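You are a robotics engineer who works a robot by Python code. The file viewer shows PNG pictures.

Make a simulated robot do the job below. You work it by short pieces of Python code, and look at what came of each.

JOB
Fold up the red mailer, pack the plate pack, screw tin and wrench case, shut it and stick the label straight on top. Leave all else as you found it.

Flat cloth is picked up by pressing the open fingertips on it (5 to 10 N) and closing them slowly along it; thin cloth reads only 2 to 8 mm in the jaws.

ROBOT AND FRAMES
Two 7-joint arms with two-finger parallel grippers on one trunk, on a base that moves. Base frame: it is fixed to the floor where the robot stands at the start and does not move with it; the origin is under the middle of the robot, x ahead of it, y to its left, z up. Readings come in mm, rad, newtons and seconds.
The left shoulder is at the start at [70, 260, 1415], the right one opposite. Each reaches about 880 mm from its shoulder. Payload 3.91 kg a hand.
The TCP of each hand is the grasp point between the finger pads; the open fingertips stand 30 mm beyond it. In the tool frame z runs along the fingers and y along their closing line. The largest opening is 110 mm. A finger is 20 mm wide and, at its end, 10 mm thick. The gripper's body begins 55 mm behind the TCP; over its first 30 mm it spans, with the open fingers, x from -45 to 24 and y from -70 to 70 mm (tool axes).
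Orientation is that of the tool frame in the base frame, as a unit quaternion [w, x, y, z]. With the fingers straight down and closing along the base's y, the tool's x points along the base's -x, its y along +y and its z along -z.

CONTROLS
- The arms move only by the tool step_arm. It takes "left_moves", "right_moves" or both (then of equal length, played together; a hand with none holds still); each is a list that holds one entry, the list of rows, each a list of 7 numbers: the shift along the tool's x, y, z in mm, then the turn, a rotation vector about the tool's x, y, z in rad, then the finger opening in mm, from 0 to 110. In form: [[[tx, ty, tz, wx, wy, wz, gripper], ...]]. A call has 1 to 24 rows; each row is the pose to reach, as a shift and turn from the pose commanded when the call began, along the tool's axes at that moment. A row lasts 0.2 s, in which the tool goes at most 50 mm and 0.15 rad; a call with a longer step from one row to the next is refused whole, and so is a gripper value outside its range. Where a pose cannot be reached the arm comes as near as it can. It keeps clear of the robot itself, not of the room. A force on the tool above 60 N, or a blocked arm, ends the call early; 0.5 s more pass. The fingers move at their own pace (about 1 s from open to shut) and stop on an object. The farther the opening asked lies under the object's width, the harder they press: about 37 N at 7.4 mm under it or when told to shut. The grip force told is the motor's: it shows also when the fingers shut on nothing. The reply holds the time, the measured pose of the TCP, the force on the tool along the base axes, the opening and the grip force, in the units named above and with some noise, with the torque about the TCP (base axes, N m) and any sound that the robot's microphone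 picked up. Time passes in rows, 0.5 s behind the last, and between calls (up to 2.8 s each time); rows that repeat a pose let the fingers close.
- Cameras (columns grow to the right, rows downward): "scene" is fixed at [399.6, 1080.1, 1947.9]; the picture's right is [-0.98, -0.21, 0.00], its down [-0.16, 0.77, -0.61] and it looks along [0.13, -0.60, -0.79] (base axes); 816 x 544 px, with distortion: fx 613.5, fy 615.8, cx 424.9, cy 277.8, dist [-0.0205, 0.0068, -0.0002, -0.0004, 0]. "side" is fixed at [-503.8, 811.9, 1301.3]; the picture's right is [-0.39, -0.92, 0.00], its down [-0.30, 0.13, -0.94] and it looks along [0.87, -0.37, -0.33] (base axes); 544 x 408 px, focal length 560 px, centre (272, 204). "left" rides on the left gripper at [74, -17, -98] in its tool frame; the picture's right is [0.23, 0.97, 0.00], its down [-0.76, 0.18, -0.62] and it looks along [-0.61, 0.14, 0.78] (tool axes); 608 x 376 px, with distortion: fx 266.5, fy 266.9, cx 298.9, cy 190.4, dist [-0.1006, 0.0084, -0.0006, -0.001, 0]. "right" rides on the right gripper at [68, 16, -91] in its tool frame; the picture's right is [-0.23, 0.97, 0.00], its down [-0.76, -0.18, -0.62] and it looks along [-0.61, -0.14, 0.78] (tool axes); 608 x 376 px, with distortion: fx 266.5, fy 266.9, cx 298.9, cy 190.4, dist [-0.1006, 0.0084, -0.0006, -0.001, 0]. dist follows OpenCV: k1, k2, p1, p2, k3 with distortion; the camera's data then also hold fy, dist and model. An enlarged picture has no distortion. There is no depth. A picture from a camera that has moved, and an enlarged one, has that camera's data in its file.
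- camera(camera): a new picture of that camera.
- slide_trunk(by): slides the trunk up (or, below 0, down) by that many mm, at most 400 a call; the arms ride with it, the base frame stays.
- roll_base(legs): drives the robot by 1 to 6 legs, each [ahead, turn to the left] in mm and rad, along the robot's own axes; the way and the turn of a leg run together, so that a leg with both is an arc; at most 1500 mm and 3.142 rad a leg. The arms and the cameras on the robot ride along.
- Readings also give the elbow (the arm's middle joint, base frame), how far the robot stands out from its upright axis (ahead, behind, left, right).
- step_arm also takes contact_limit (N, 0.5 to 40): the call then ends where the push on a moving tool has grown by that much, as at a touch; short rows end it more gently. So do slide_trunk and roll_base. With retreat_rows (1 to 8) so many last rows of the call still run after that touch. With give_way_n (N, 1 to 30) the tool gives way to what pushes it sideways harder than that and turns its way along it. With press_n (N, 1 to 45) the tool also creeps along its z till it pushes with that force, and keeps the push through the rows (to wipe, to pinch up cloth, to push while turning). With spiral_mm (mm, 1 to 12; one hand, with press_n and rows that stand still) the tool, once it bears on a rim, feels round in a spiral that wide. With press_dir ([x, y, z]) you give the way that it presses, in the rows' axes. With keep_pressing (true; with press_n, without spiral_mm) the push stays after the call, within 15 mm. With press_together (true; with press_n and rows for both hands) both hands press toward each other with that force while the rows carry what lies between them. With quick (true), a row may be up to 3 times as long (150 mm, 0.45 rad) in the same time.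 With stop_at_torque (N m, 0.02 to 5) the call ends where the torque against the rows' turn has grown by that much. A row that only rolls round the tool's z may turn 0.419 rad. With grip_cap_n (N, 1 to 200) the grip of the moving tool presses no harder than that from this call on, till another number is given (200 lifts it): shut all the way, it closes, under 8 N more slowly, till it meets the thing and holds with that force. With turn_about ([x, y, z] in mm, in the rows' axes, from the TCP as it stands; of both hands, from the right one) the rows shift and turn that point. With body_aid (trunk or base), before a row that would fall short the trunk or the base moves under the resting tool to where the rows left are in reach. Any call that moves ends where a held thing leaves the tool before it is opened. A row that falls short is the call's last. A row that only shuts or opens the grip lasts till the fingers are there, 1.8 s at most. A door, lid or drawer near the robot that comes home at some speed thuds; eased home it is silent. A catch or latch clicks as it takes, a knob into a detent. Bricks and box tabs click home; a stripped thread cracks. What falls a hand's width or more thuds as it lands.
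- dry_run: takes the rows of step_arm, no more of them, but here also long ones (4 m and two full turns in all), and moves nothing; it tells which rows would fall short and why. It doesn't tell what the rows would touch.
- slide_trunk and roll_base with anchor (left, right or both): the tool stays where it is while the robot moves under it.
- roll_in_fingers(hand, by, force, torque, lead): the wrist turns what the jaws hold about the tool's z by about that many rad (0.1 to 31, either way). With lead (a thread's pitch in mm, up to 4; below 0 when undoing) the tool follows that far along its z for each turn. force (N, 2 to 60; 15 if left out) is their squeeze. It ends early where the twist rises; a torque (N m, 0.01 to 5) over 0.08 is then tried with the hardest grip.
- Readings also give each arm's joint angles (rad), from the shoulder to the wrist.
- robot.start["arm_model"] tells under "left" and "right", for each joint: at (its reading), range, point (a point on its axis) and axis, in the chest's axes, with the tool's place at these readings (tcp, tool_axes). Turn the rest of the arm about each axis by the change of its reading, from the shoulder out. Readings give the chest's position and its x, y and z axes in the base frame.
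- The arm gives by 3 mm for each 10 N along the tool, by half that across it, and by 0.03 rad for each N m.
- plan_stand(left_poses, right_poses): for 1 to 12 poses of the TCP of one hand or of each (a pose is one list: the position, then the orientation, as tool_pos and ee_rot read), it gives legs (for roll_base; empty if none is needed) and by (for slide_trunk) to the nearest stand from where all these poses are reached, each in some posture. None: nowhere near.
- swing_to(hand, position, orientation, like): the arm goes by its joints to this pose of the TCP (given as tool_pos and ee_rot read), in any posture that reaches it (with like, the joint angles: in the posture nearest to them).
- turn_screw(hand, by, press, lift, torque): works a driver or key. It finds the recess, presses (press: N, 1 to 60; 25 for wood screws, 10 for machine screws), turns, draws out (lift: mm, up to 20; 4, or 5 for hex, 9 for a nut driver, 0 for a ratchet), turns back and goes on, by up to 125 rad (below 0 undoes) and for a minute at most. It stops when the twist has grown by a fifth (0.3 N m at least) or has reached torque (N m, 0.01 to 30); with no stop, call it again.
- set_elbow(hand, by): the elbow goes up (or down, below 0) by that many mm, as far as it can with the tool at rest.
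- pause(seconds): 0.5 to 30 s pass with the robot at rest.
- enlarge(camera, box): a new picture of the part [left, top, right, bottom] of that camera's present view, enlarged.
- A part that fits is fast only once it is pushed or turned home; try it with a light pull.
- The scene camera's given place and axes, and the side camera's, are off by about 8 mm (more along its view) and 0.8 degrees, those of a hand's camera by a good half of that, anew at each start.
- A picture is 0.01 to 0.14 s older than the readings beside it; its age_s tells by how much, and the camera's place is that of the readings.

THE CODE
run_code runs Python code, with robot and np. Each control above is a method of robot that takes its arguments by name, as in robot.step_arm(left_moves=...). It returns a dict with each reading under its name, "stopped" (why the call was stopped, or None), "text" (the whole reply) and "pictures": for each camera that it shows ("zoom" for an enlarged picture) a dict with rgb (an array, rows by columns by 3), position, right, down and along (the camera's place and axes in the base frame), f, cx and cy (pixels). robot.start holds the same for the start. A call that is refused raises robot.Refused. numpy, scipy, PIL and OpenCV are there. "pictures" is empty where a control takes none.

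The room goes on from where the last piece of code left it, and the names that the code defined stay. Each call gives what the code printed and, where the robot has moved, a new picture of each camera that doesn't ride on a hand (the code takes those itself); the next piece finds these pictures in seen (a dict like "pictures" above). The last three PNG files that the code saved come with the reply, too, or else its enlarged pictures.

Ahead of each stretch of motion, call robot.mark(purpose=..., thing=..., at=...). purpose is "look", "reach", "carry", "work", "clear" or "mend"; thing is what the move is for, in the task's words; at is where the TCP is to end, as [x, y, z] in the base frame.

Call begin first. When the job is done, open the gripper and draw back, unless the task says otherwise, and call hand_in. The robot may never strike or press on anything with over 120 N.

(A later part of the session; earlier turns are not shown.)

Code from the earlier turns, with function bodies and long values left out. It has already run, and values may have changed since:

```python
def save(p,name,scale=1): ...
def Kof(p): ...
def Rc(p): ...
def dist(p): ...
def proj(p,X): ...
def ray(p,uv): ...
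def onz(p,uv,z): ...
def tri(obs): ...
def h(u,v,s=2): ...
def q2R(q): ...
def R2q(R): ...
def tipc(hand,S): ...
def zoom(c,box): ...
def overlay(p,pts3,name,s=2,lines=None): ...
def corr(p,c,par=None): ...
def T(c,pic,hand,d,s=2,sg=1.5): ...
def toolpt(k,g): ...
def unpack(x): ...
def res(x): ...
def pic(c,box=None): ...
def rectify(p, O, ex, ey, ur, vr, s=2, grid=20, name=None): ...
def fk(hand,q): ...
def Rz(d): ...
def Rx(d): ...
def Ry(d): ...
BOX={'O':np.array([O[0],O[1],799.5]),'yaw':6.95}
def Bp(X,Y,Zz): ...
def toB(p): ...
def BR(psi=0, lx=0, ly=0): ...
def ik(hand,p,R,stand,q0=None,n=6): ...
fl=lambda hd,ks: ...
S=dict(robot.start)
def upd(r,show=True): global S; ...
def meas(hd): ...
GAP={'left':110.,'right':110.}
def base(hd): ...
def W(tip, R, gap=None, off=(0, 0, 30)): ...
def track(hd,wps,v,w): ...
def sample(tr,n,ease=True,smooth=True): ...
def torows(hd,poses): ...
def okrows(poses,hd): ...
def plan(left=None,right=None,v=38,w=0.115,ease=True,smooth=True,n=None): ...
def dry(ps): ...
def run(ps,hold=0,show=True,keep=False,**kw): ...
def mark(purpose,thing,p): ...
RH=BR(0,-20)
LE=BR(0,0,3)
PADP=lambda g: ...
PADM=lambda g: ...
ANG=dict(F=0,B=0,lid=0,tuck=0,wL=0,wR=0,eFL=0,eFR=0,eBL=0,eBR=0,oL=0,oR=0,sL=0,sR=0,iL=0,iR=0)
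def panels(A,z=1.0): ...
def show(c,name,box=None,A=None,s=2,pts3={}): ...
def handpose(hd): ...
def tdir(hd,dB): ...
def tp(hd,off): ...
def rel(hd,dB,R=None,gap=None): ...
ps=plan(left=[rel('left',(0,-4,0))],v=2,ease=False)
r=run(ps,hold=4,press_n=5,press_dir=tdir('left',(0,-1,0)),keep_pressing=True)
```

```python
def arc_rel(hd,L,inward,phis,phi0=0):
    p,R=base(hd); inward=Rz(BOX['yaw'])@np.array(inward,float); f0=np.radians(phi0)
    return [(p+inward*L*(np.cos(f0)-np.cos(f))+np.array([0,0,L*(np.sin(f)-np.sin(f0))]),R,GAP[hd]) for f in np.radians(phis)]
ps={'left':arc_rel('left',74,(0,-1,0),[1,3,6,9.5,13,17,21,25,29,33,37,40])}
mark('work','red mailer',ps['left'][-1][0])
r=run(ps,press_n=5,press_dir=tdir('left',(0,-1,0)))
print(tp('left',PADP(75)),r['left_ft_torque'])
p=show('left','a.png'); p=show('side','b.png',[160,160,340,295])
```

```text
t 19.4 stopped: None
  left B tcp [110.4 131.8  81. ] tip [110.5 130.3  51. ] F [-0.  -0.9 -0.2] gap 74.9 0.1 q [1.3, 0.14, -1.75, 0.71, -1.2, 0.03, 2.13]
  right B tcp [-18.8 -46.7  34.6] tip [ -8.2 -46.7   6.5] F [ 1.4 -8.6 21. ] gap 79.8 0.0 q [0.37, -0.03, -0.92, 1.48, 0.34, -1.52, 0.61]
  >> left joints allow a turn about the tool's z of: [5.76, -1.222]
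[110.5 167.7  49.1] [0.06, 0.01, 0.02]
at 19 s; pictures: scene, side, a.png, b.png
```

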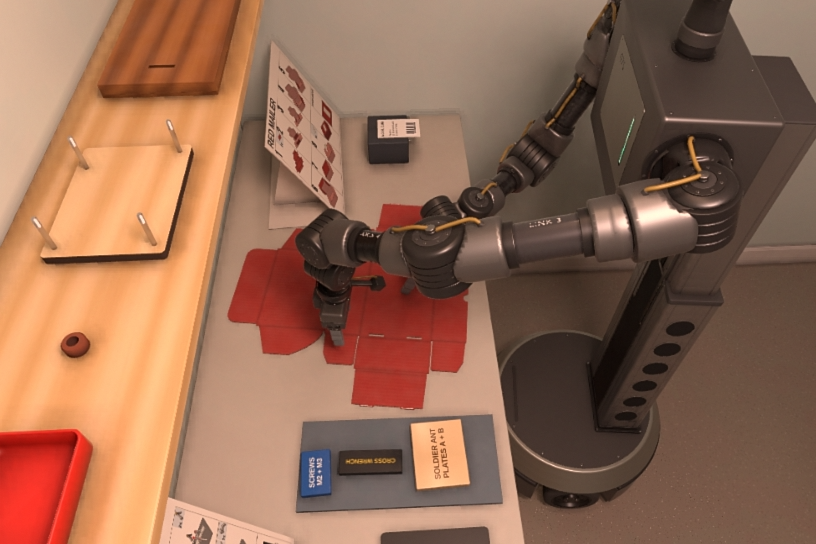

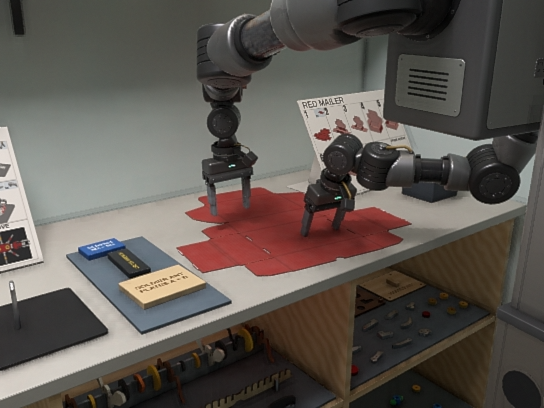

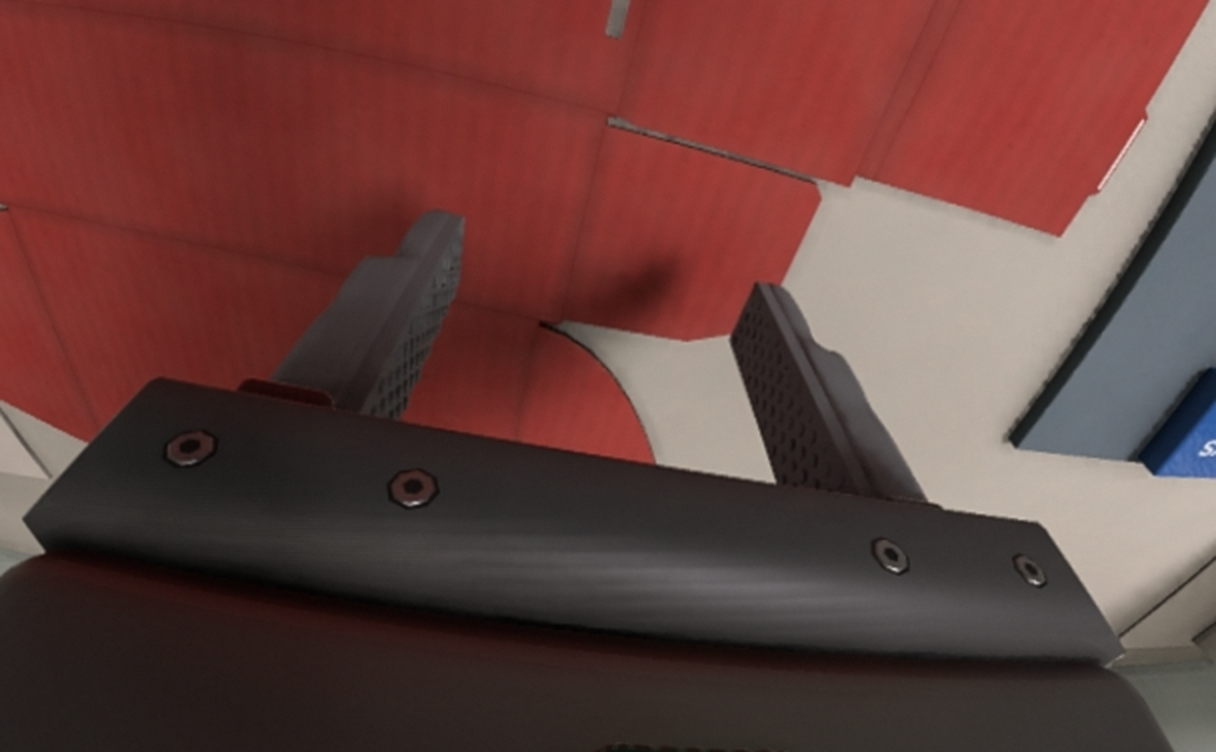

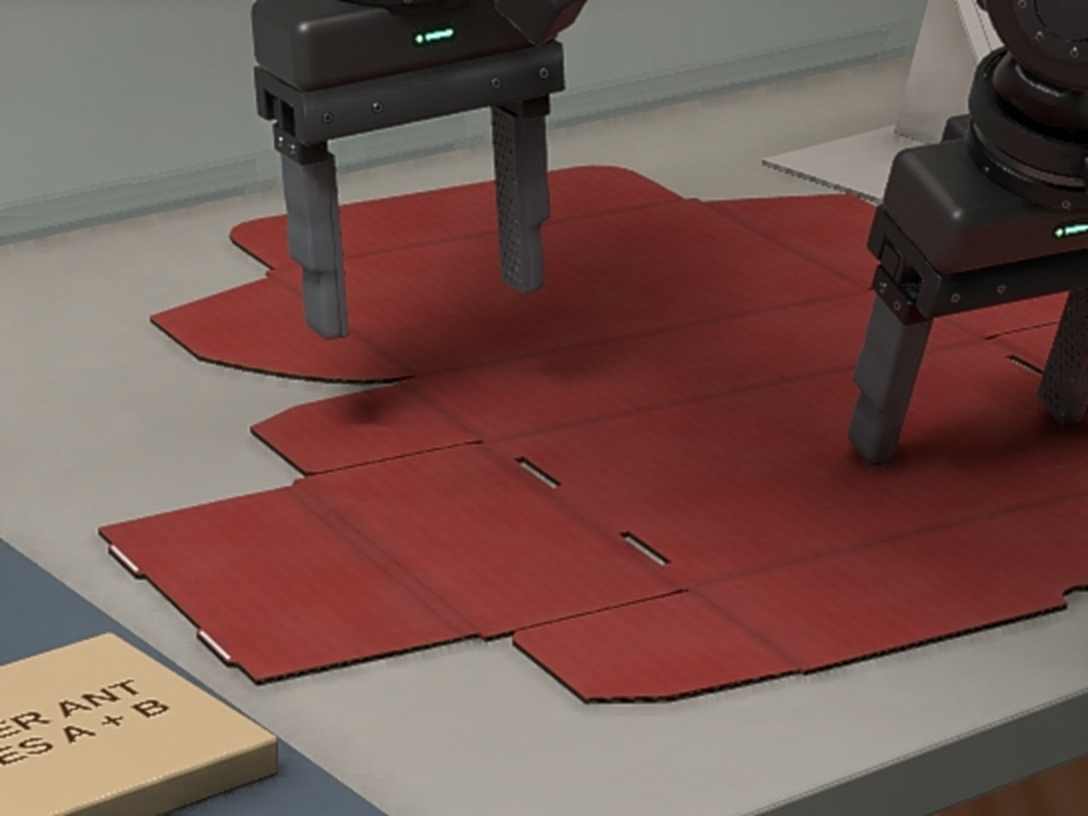

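```python
p=show('left','a.png',[270,30,450,180],A=ANG); p=show('side','b.png',[185,215,275,282],A=ANG); print(r['text'])
```

```text
t: 19.4
left_tool_pos: [697.5, 406.9, 880.5]
left_ee_rot: [0.002, -0.06, 0.998, -0.026]
left_force: [0.1, -0.9, -0.2]
left_ft_torque: [0.06, 0.01, 0.02]
left_finger_gap: 74.9
left_grasp_force: 0.1
left_joint angles: [1.3, 0.141, -1.751, 0.71, -1.199, 0.033, 2.135]
left_elbow: [486.1, 487.6, 1225.1]
right_tool_pos: [590.8, 214.1, 834.1]
right_ee_rot: [0.179, -0.058, 0.982, 0.011]
right_force: [2.4, -8.4, 21.0]
right_still pressing with: 22
right_ft_torque: [-0.19, -0.1, 0.03]
right_finger_gap: 79.8
right_grasp_force: 0.0
right_joint angles: [0.367, -0.03, -0.918, 1.485, 0.34, -1.518, 0.606]
right_elbow: [351.4, -45.9, 988.4]
left joints allow a turn about the tool's z of: [5.76, -1.222]
trunk travel left (down, up): [-842.0, 98.0]
robot x, y, heading: [98.1, 145.0, 0.153]
stands out: [685.0, 284.0, 358.0, 328.0]
chest position: [96.1, 141.3, 1331.1]
chest axes: [[0.989, 0.1482, 0.0015], [-0.1482, 0.989, 0.001], [-0.0014, -0.0013, 1.0]]
at 19 s; pictures: a.png, b.png
```

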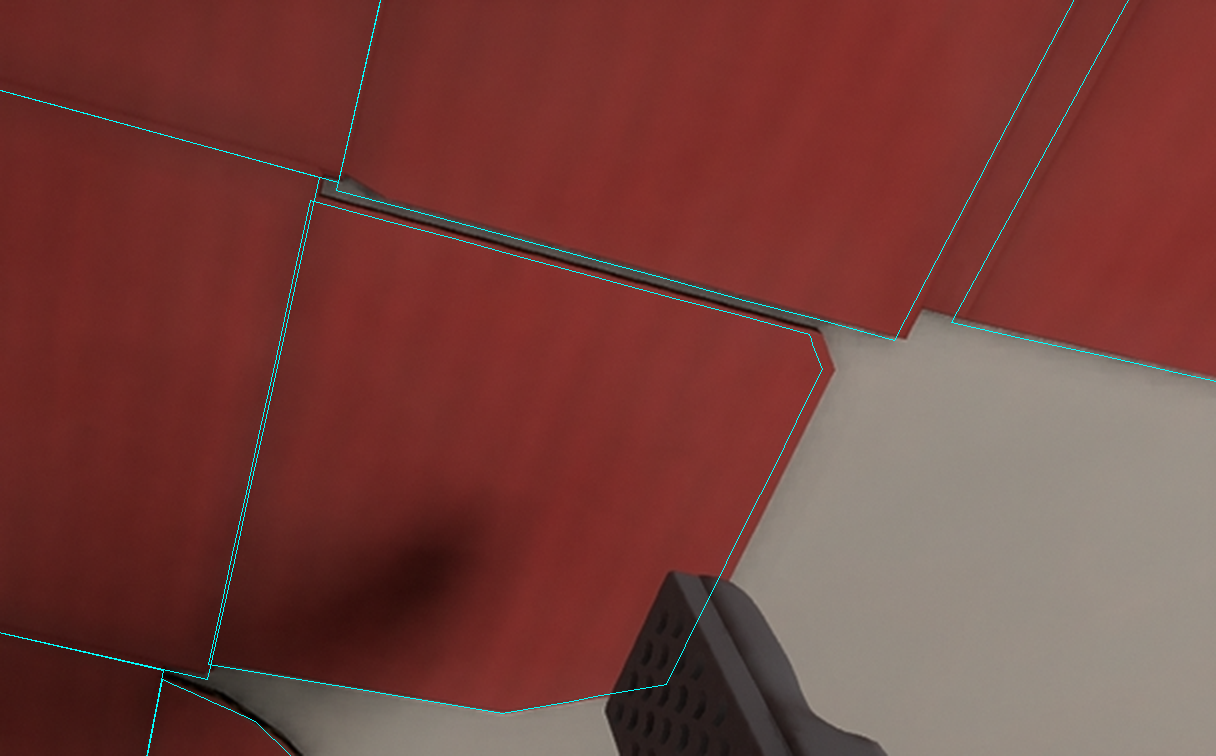

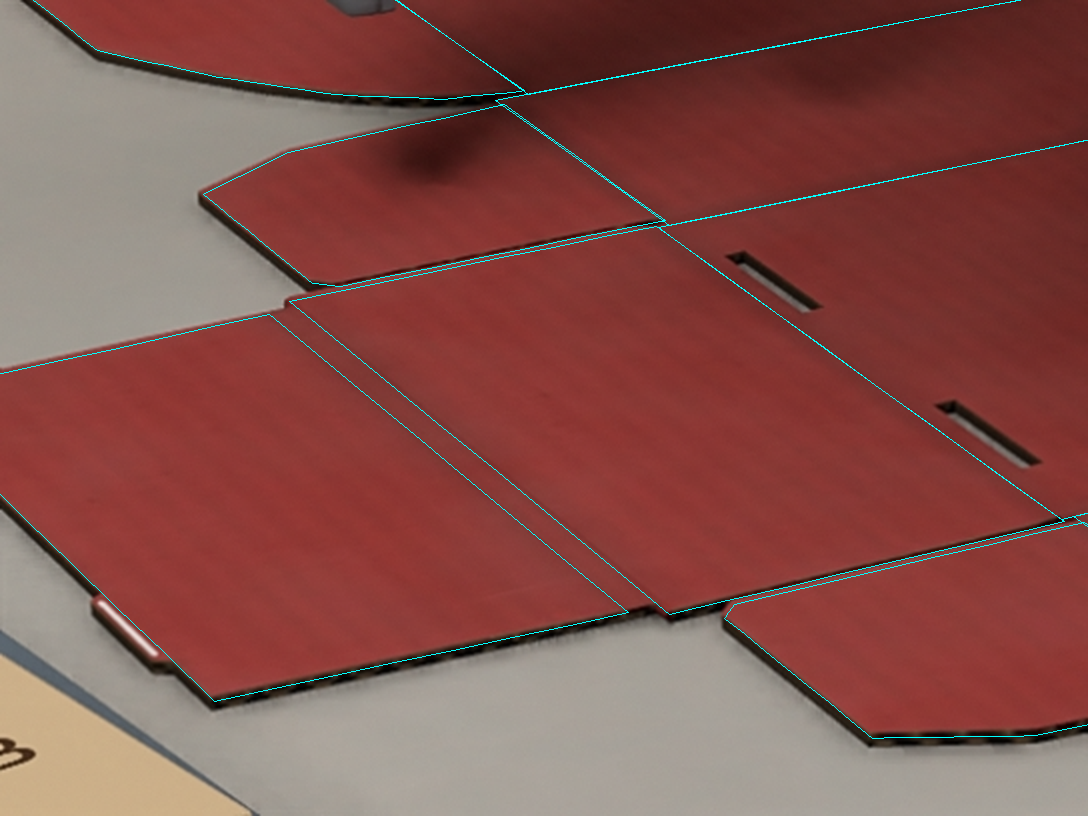

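```python
BOX['O']=Bp(0,1.2,0.9)
LE=BR(0,0,1.6)
ps=plan(left=[W((112,198,22),LE,110,PADP(110)),W((112,199,5),LE,110,PADP(110))],v=12)
mark('mend','red mailer',ps['left'][-1][0])
r=run(ps,hold=1)
print(tp('left',PADP(110)),tp('left',PADM(110)))
pp=tp('left',PADP(110))
if pp[1]>196.5:
    ps=plan(left=[rel('left',(0,0,-(pp[2]-1)))],v=3,ease=False)
    r=run(ps,hold=3,press_n=5,press_dir=tdir('left',(0,0,-1)),keep_pressing=True)
    print(tp('left',PADP(110)),tp('left',PADM(110)),r['left_ft_torque'])
p=show('left','a.png',[340,100,480,200])
```

```text
t 21.5 stopped: None
  left B tcp [113.8 143.6  36.1] tip [113.9 142.6   6.1] F [ 0.3 -0.   0.3] gap 109.9 0.0 q [1.23, 0.02, -1.87, 0.39, -1.12, 0.16, 2.0]
  right B tcp [-18.8 -47.9  33.7] tip [ -8.2 -47.9   5.6] F [ 0.2 -8.  21.6] gap 79.8 0.4 q [0.37, -0.03, -0.92, 1.48, 0.34, -1.52, 0.61]
  >> left joints allow a turn about the tool's z of: [5.585, -1.222]
[114.  197.6   4.3] [113.9  87.7   7.9]
t 22.6 stopped: None
  left B tcp [113.3 144.2  31. ] tip [113.4 143.4   1. ] F [-0.1 -0.8  4.9] gap 109.8 0.1 q [1.22, -0.01, -1.91, 0.33, -1.11, 0.2, 2.0]
  right B tcp [-18.9 -47.8  33.7] tip [ -8.3 -47.9   5.6] F [ 1.8 -9.1 22.3] gap 79.8 0.4 q [0.37, -0.03, -0.92, 1.48, 0.34, -1.52, 0.61]
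  >> left joints allow a turn about the tool's z of: [5.585, -1.047]
[113.3 198.4  -0.3] [113.4  88.5   2.3] [0.19, 0.05, 0.08]
at 23 s; pictures: scene, side, a.png
```

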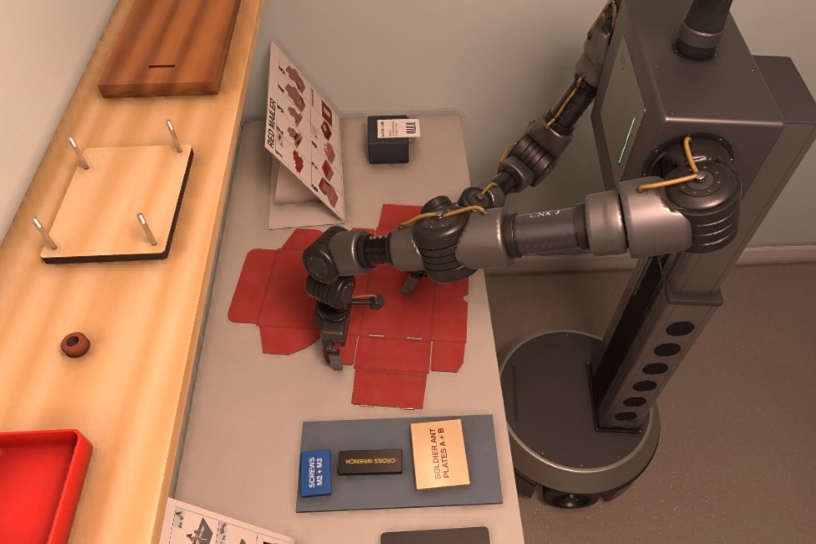

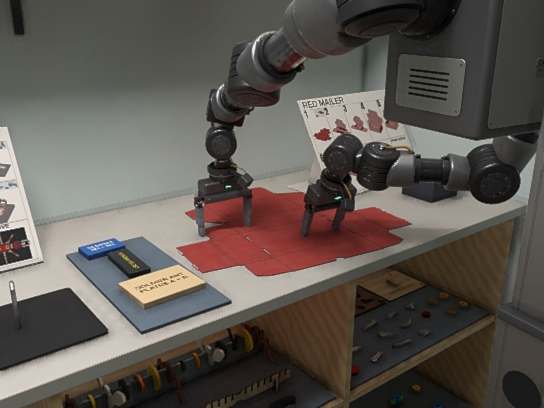

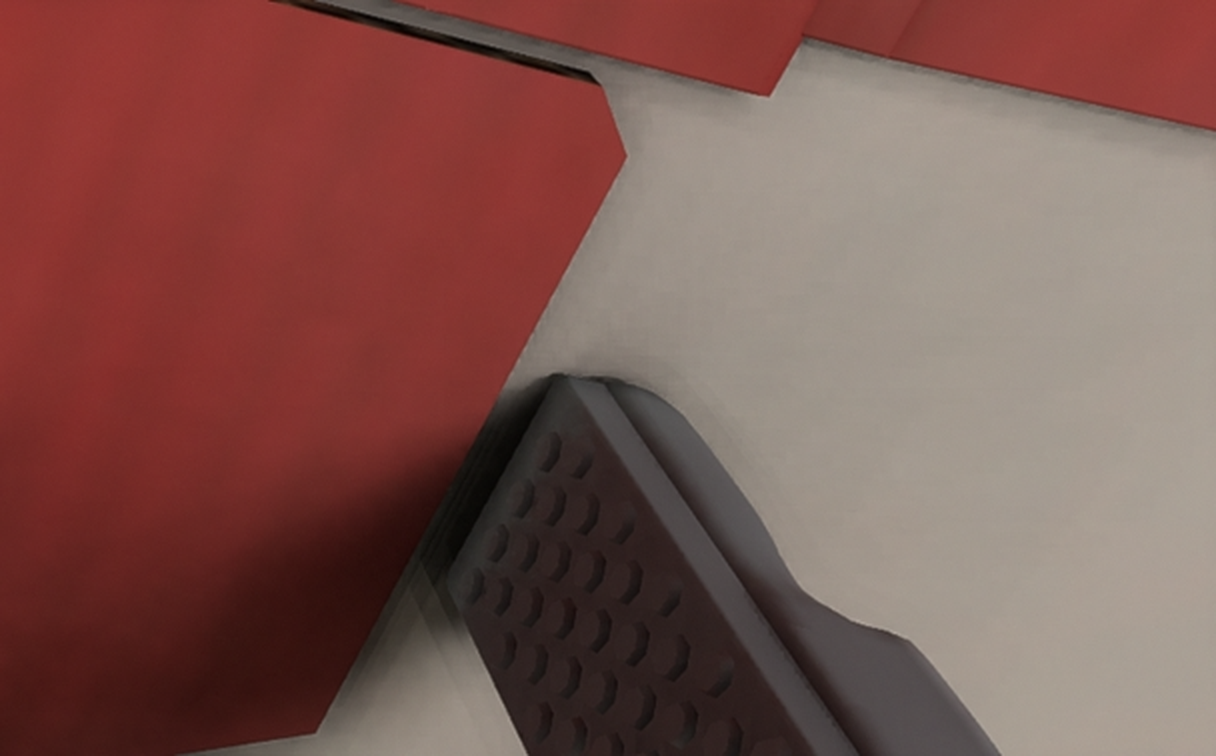

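```python
def FB(hd): return Rz(BOX['yaw']).T@np.array(S[hd+'_force'])
ps=plan(left=[rel('left',(0,-4,0))],v=2,ease=False)
mark('work','red mailer',ps['left'][-1][0])
r=run(ps,hold=3,press_n=9,press_dir=tdir('left',(0,-1,0)),keep_pressing=True)
pp=tp('left',PADP(110)); print(pp,r['left_ft_torque'])
pa=pic('left',[340,100,480,200]); save(pa,'a.png',2)
if pp[1]<196 and pp[2]<0.5:
    ps={'left':arc_rel('left',74,(0,-1,0),[2,6,11,15])}
    r=run(ps,press_n=6,press_dir=tdir('left',(0,-1,0)),keep_pressing=True)
    print(tp('left',PADP(110)),r['left_ft_torque'])
    p=show('left','b.png',[340,100,480,200]); p=show('side','c.png',[185,195,275,262])
```

```text
t 24.0 stopped: None
  left B tcp [114.  139.9  31.8] tip [114.1 139.1   1.8] F [ 0.6 10.2  4.7] gap 109.9 0.2 q [1.22, -0.04, -1.94, 0.3, -1.1, 0.23, 2.0]
  right B tcp [-18.9 -47.7  33.7] tip [ -8.3 -47.8   5.6] F [ 0.8 -9.9 21.9] gap 79.8 0.0 q [0.37, -0.03, -0.92, 1.48, 0.34, -1.52, 0.61]
  >> left joints allow a turn about the tool's z of: [5.585, -1.047]
[113.9 194.1   0.5] [0.06, 0.05, -0.05]
t 25.3 stopped: None
  left B tcp [113.6 138.   48.3] tip [113.8 137.4  18.3] F [1.1 5.5 0.9] gap 109.9 0.0 q [1.25, 0.05, -1.8, 0.48, -1.16, 0.08, 2.03]
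  right B tcp [-18.8 -47.8  33.7] tip [ -8.2 -47.8   5.6] F [-0.1 -8.  23.6] gap 79.8 0.1 q [0.37, -0.03, -0.92, 1.48, 0.34, -1.52, 0.61]
  >> left joints allow a turn about the tool's z of: [5.585, -1.396]
[113.7 192.4  17.2] [0.19, -0.04, -0.09]
at 25 s; pictures: scene, side, a.png, b.png, c.png
```

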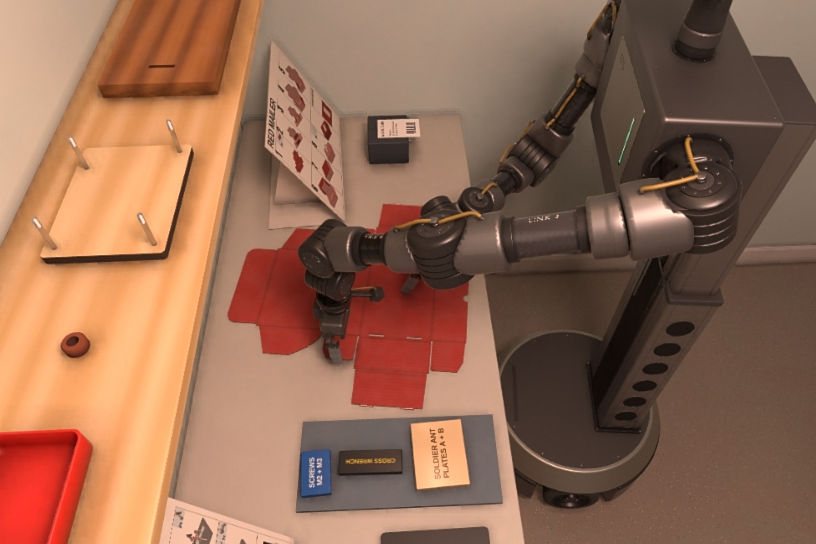

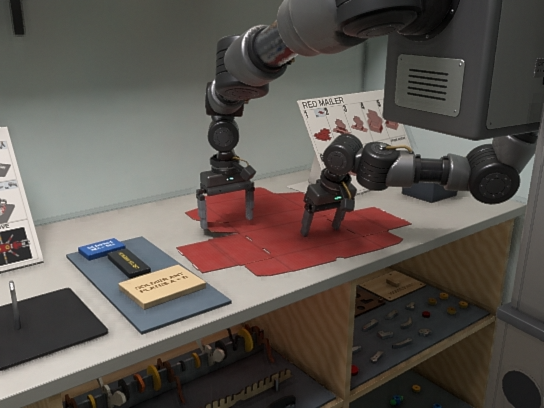

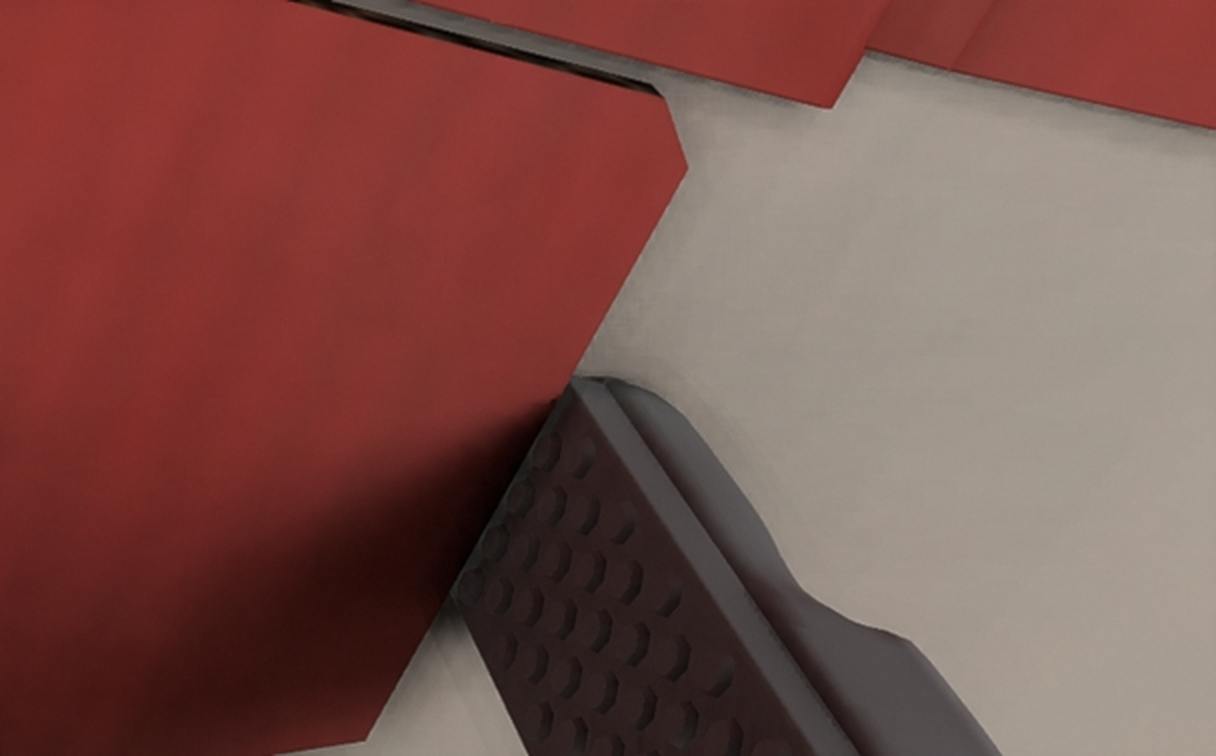

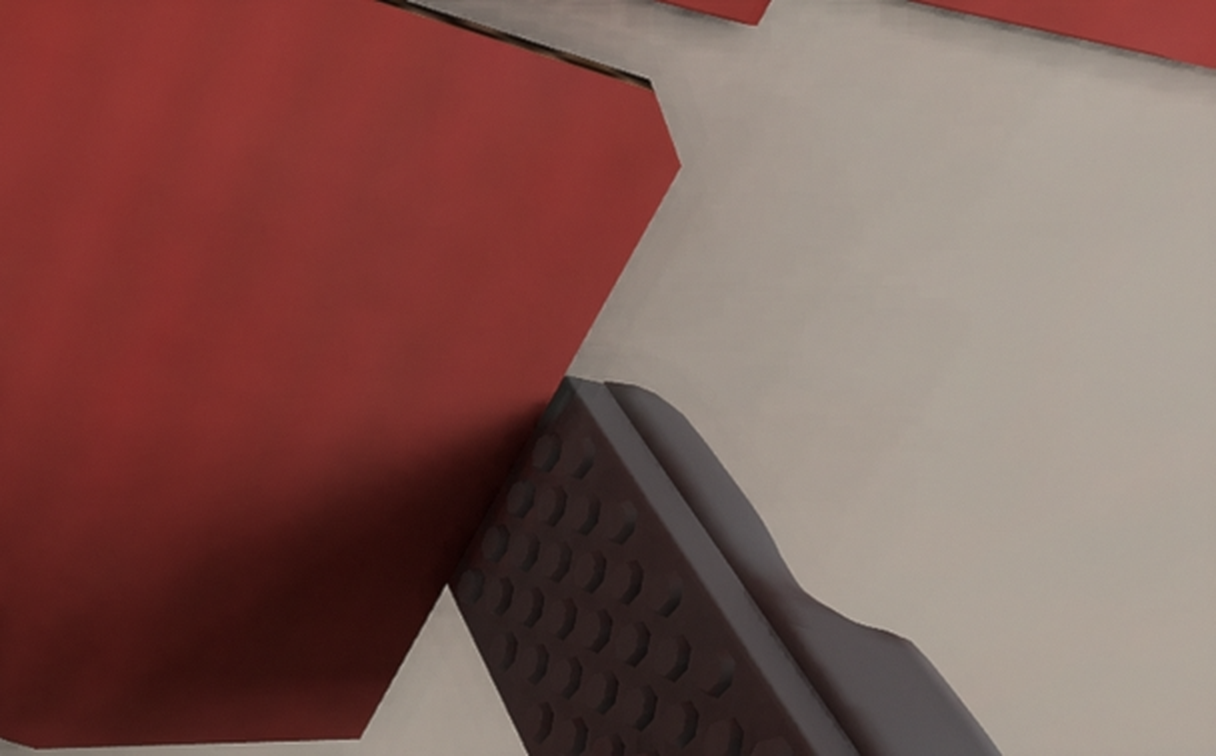

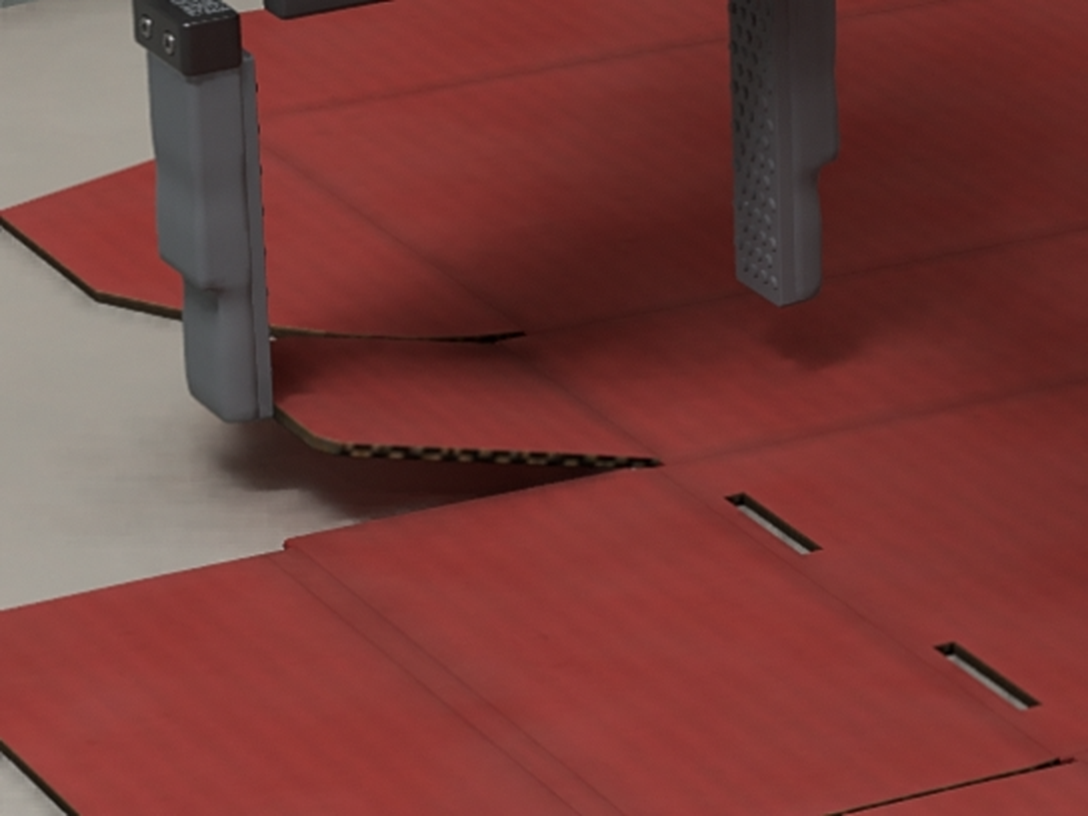

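```python
def rad(inw,phi): return np.array(inw,float)*np.cos(np.radians(phi))+np.array([0,0,-np.sin(np.radians(phi))])
ps={'left':arc_rel('left',74,(0,-1,0),[17,23,30,37,44,50],13)}
mark('work','red mailer',ps['left'][-1][0])
r=run(ps,press_n=6,press_dir=tdir('left',rad((0,-1,0),28)),keep_pressing=True)
print(tp('left',PADP(110)),r['left_ft_torque'])
p=show('left','b.png',[340,100,480,200]); p=show('side','c.png',[185,185,275,252])
```

```text
t 27.0 stopped: None
  left B tcp [113.8 114.3  88.3] tip [113.9 113.7  58.3] F [-0.6  3.2  2.8] gap 109.9 0.1 q [1.31, 0.08, -1.72, 0.64, -1.25, -0.0, 2.12]
  right B tcp [-18.9 -47.7  33.7] tip [ -8.3 -47.8   5.6] F [ 0.4 -7.7 22.7] gap 79.8 0.0 q [0.37, -0.03, -0.92, 1.48, 0.34, -1.52, 0.61]
  >> left joints allow a turn about the tool's z of: [5.76, -1.222]
[113.8 168.7  57.2] [0.14, -0.02, -0.01]
at 27 s; pictures: scene, side, b.png, c.png
```

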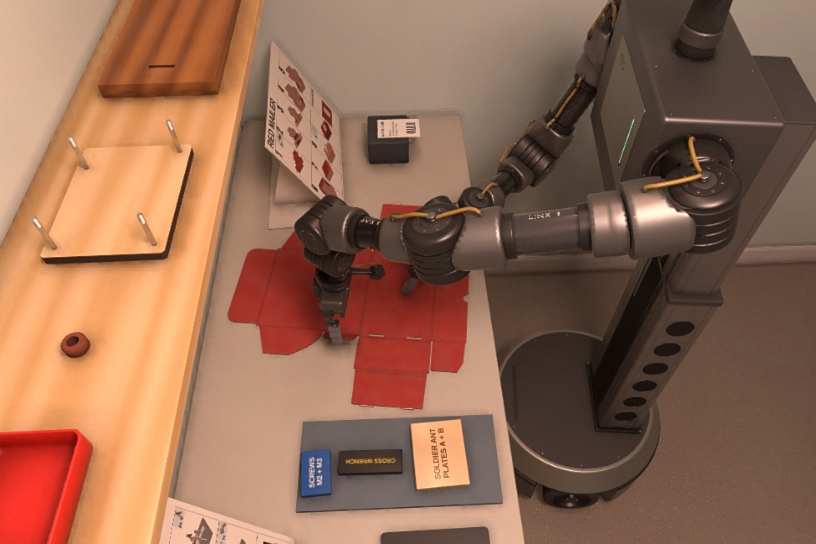

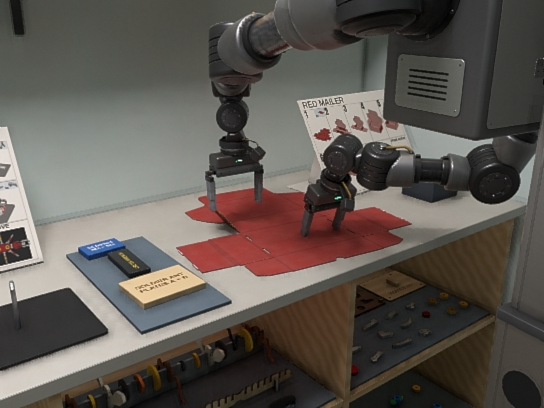

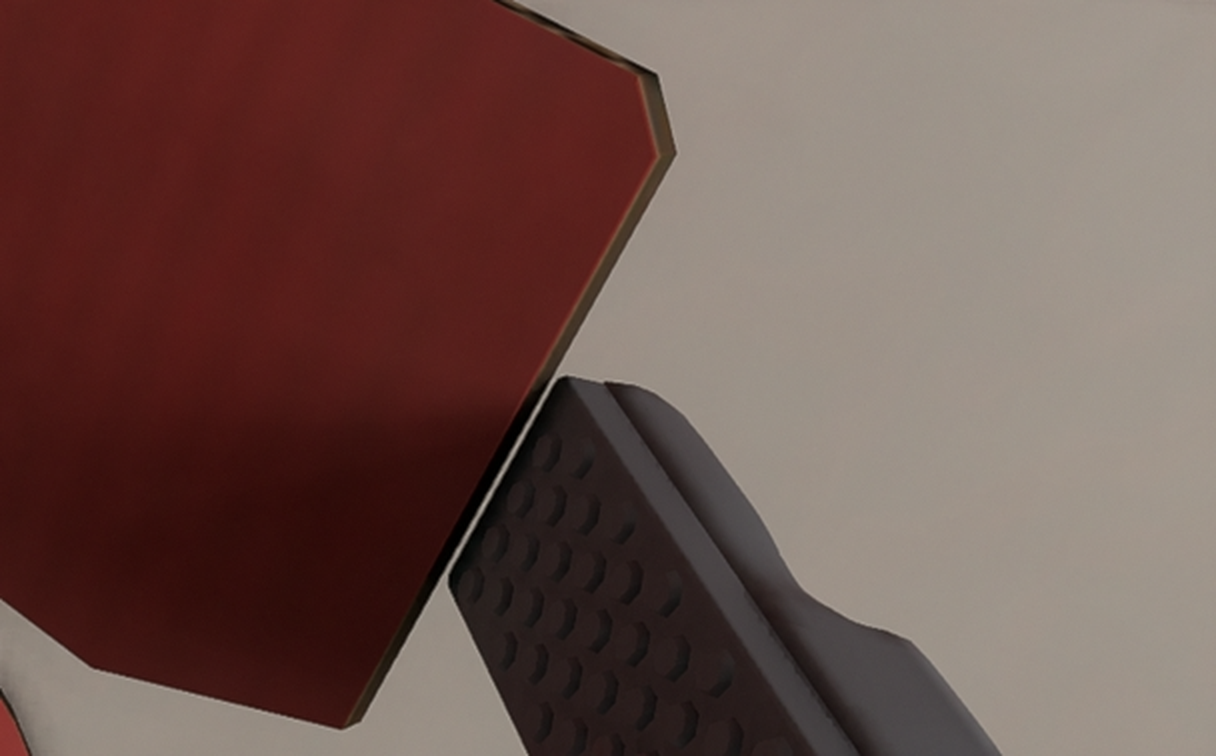

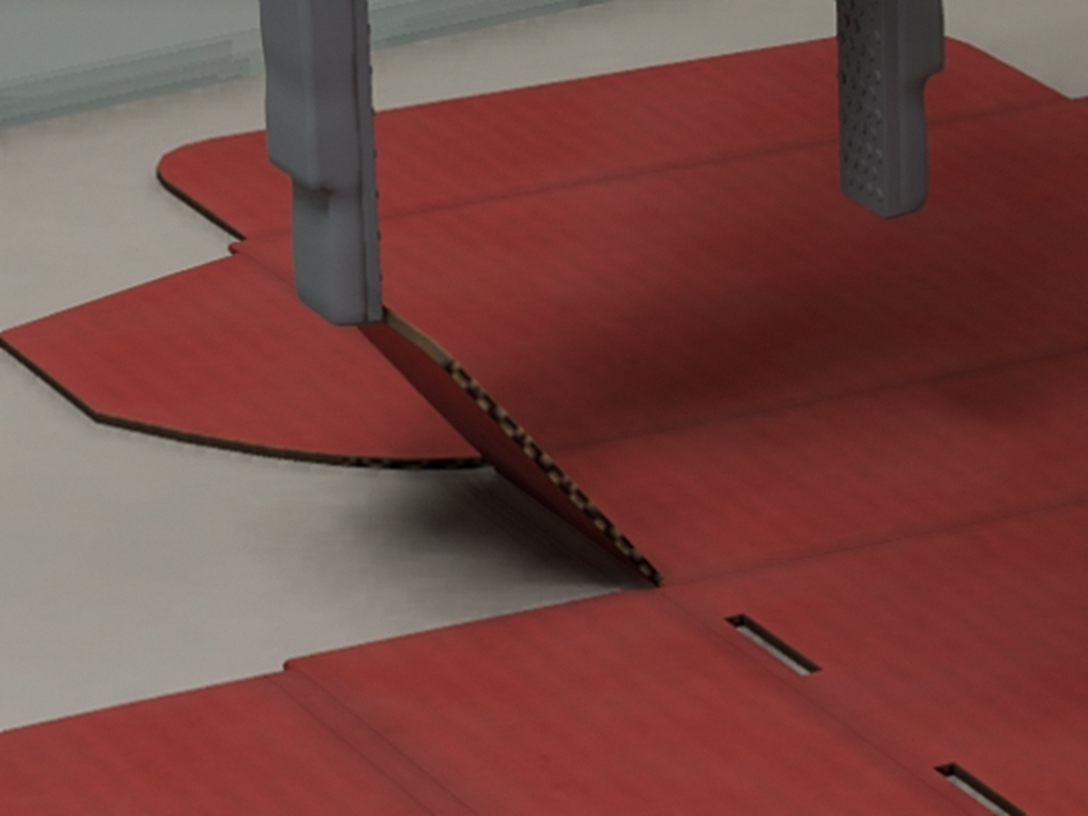

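```python
ps={'left':arc_rel('left',75,(0,-1,0),[55,62,70,78,86,94,102,108],50)}
mark('work','red mailer',ps['left'][-1][0])
r=run(ps,press_n=5,press_dir=tdir('left',rad((0,-1,0),76)))
print(tp('left',PADP(110)),r['left_ft_torque'])
p=show('left','b.png'); p=show('side','c.png',[195,165,315,255])
```

```text
t 29.0 stopped: None
  left B tcp [113.1  40.5 104.9] tip [113.2  39.7  74.9] F [-0.7  0.4  0.7] gap 109.9 0.1 q [1.32, -0.1, -1.73, 0.48, -1.28, 0.03, 2.14]
  right B tcp [-18.9 -47.7  33.7] tip [ -8.3 -47.8   5.6] F [ 1.3 -6.9 22.7] gap 79.8 0.0 q [0.37, -0.03, -0.92, 1.48, 0.34, -1.52, 0.61]
  >> left joints allow a turn about the tool's z of: [5.76, -1.222]
[113.3  94.7  73.4] [0.08, 0.01, 0.01]
at 29 s; pictures: scene, side, b.png, c.png
```

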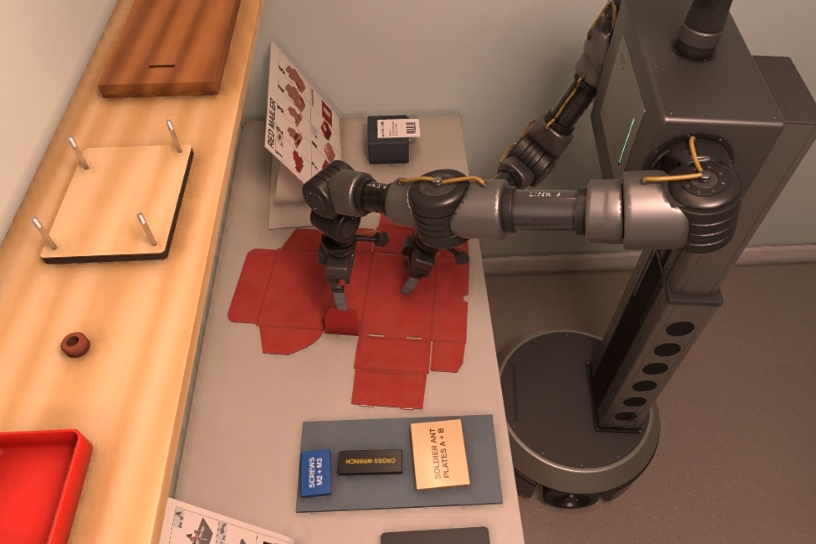

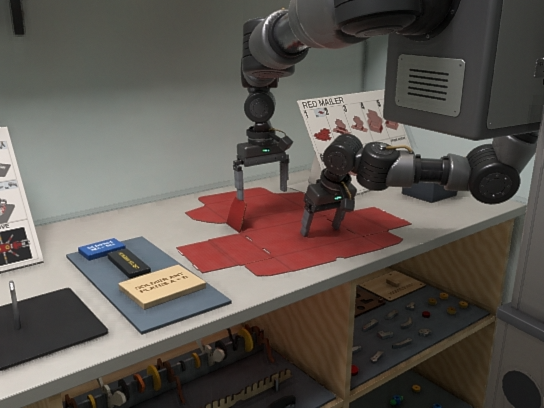

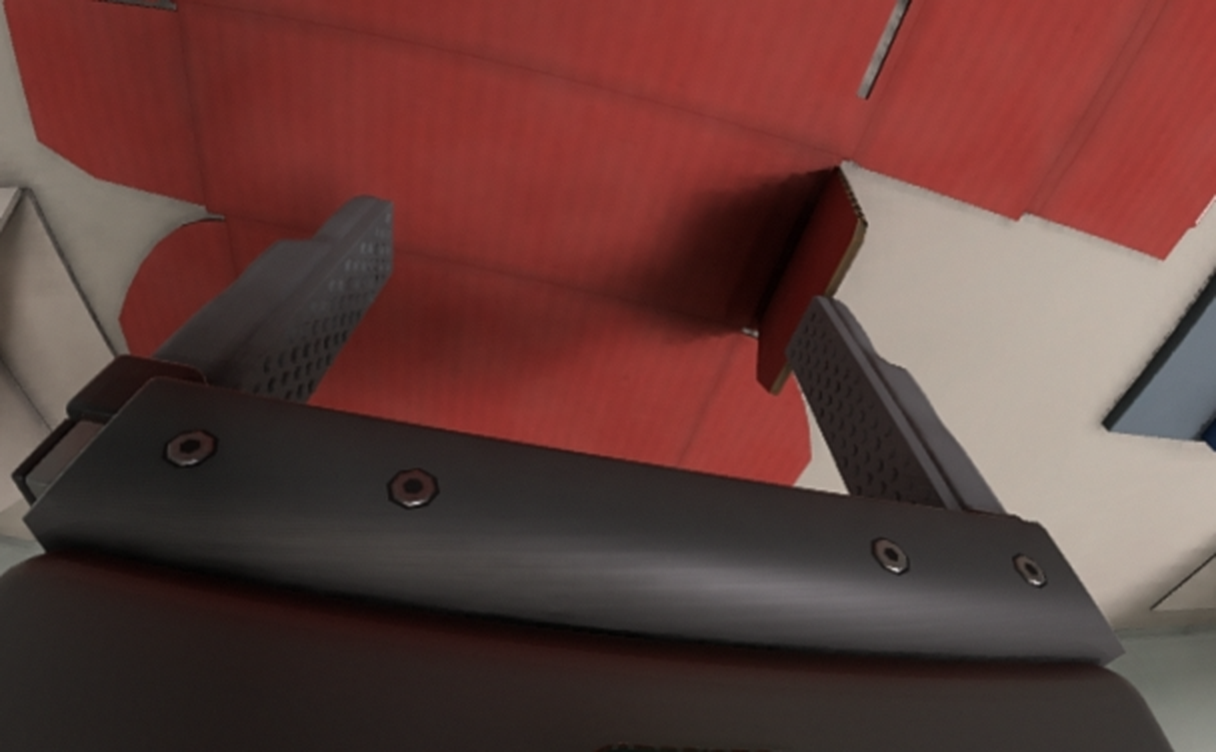

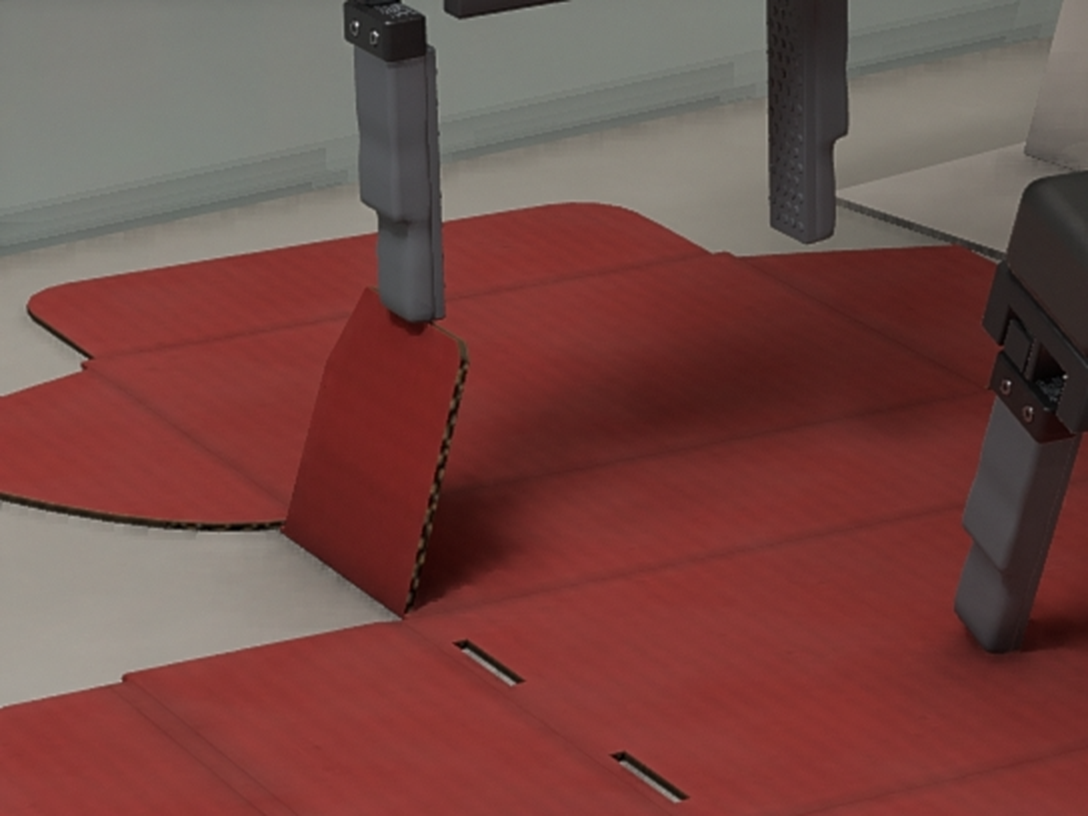

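```python
ps=plan(left=[W((113,44,83),BR(),110),W((112,85,86),BR(),110),W((110,122,80),BR(),70)],v=22)
mark('reach','red mailer',ps['left'][-1][0])
r=run(ps)
def fitang(key,panel,vi,c,p,uv,A=None,rng=(-30,200)):
    A=dict(A or ANG); best=None
    for a in np.arange(*rng,0.25):
        A[key]=a; e=np.linalg.norm(proj(p,panels(A)[panel][vi])[0]-uv)
        if best is None or e<best[1]: best=(a,e)
    return best
p=show('left','b.png'); pz=show('side','c.png',[195,165,315,255],A=dict(ANG,eBL=90))
```

```text
t 30.2 stopped: None
  left B tcp [111.  123.1 107.7] tip [111.  123.   77.7] F [-0.3  0.3 -0.8] gap 69.8 0.2 q [1.32, 0.13, -1.66, 0.73, -1.31, -0.07, 2.14]
  right B tcp [-18.9 -47.6  33.7] tip [ -8.3 -47.7   5.6] F [ 1.4 -5.8 22.7] gap 79.8 0.1 q [0.37, -0.03, -0.92, 1.48, 0.34, -1.52, 0.61]
  >> left joints allow a turn about the tool's z of: [5.76, -1.047]
at 30 s; pictures: scene, side, b.png, c.png
```

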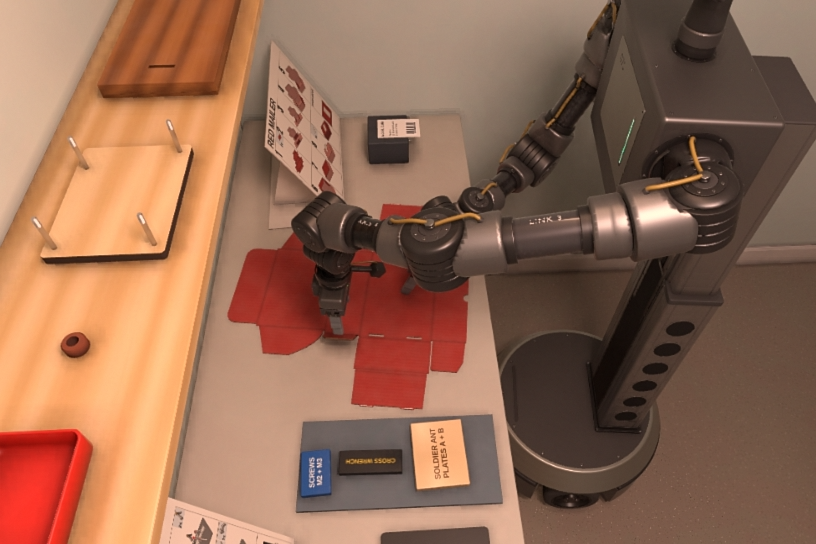

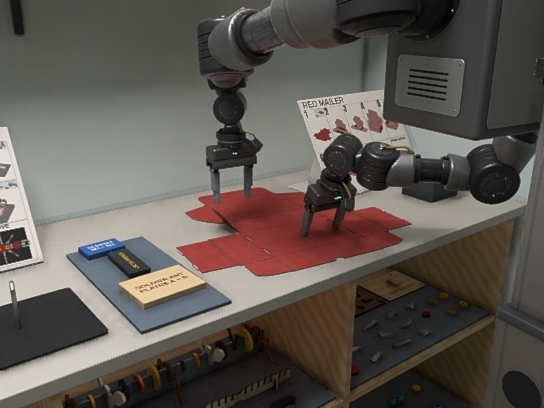

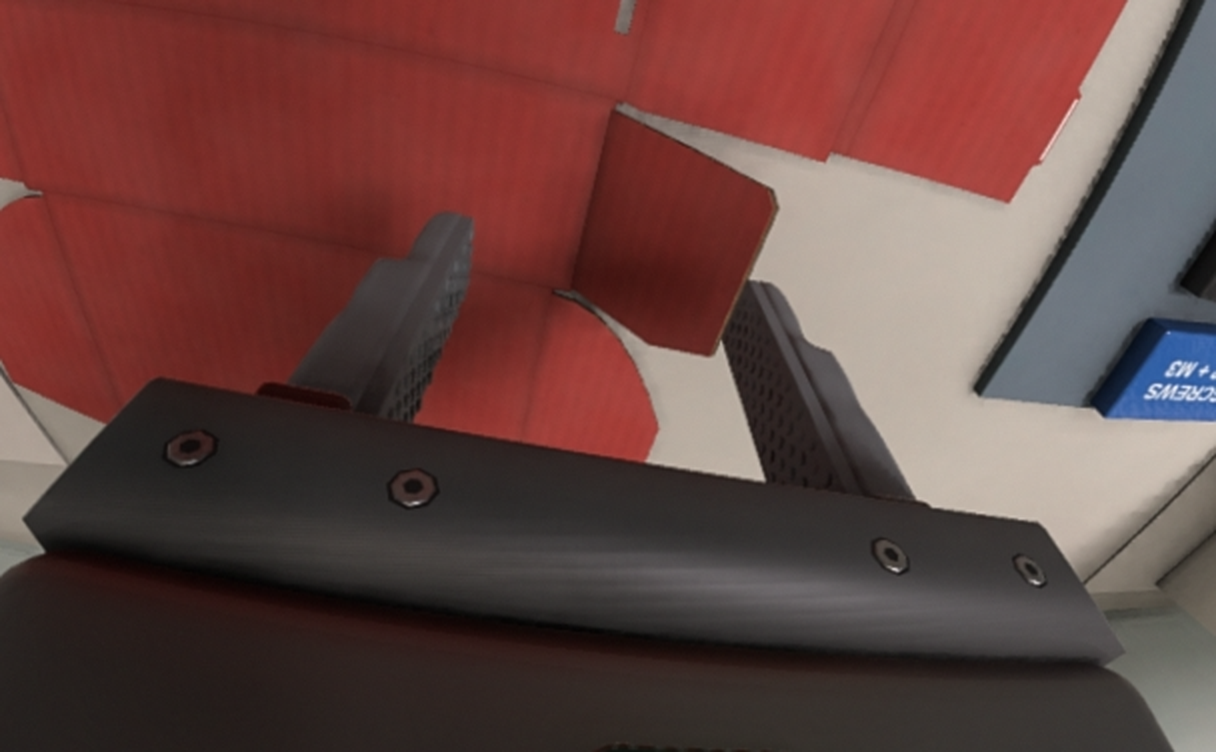

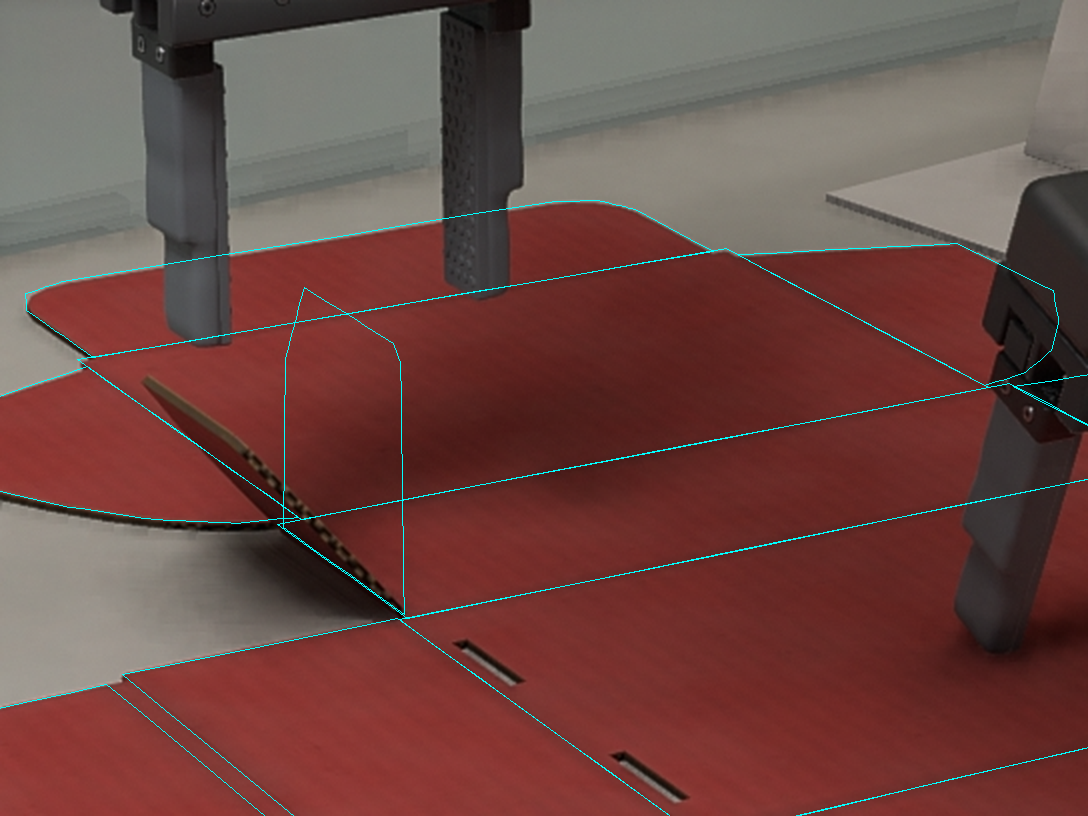

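```python
print(fitang('eBL','eBL',3,'side',pz,h(147,378)), fitang('eBL','eBL',2,'left',p,h(776,206)))
```

```text
(np.float64(50.5), np.float64(1.9522707415011282)) (np.float64(51.75), np.float64(1.128932040821325))
at 30 s; pictures: none, as the robot has not moved
```

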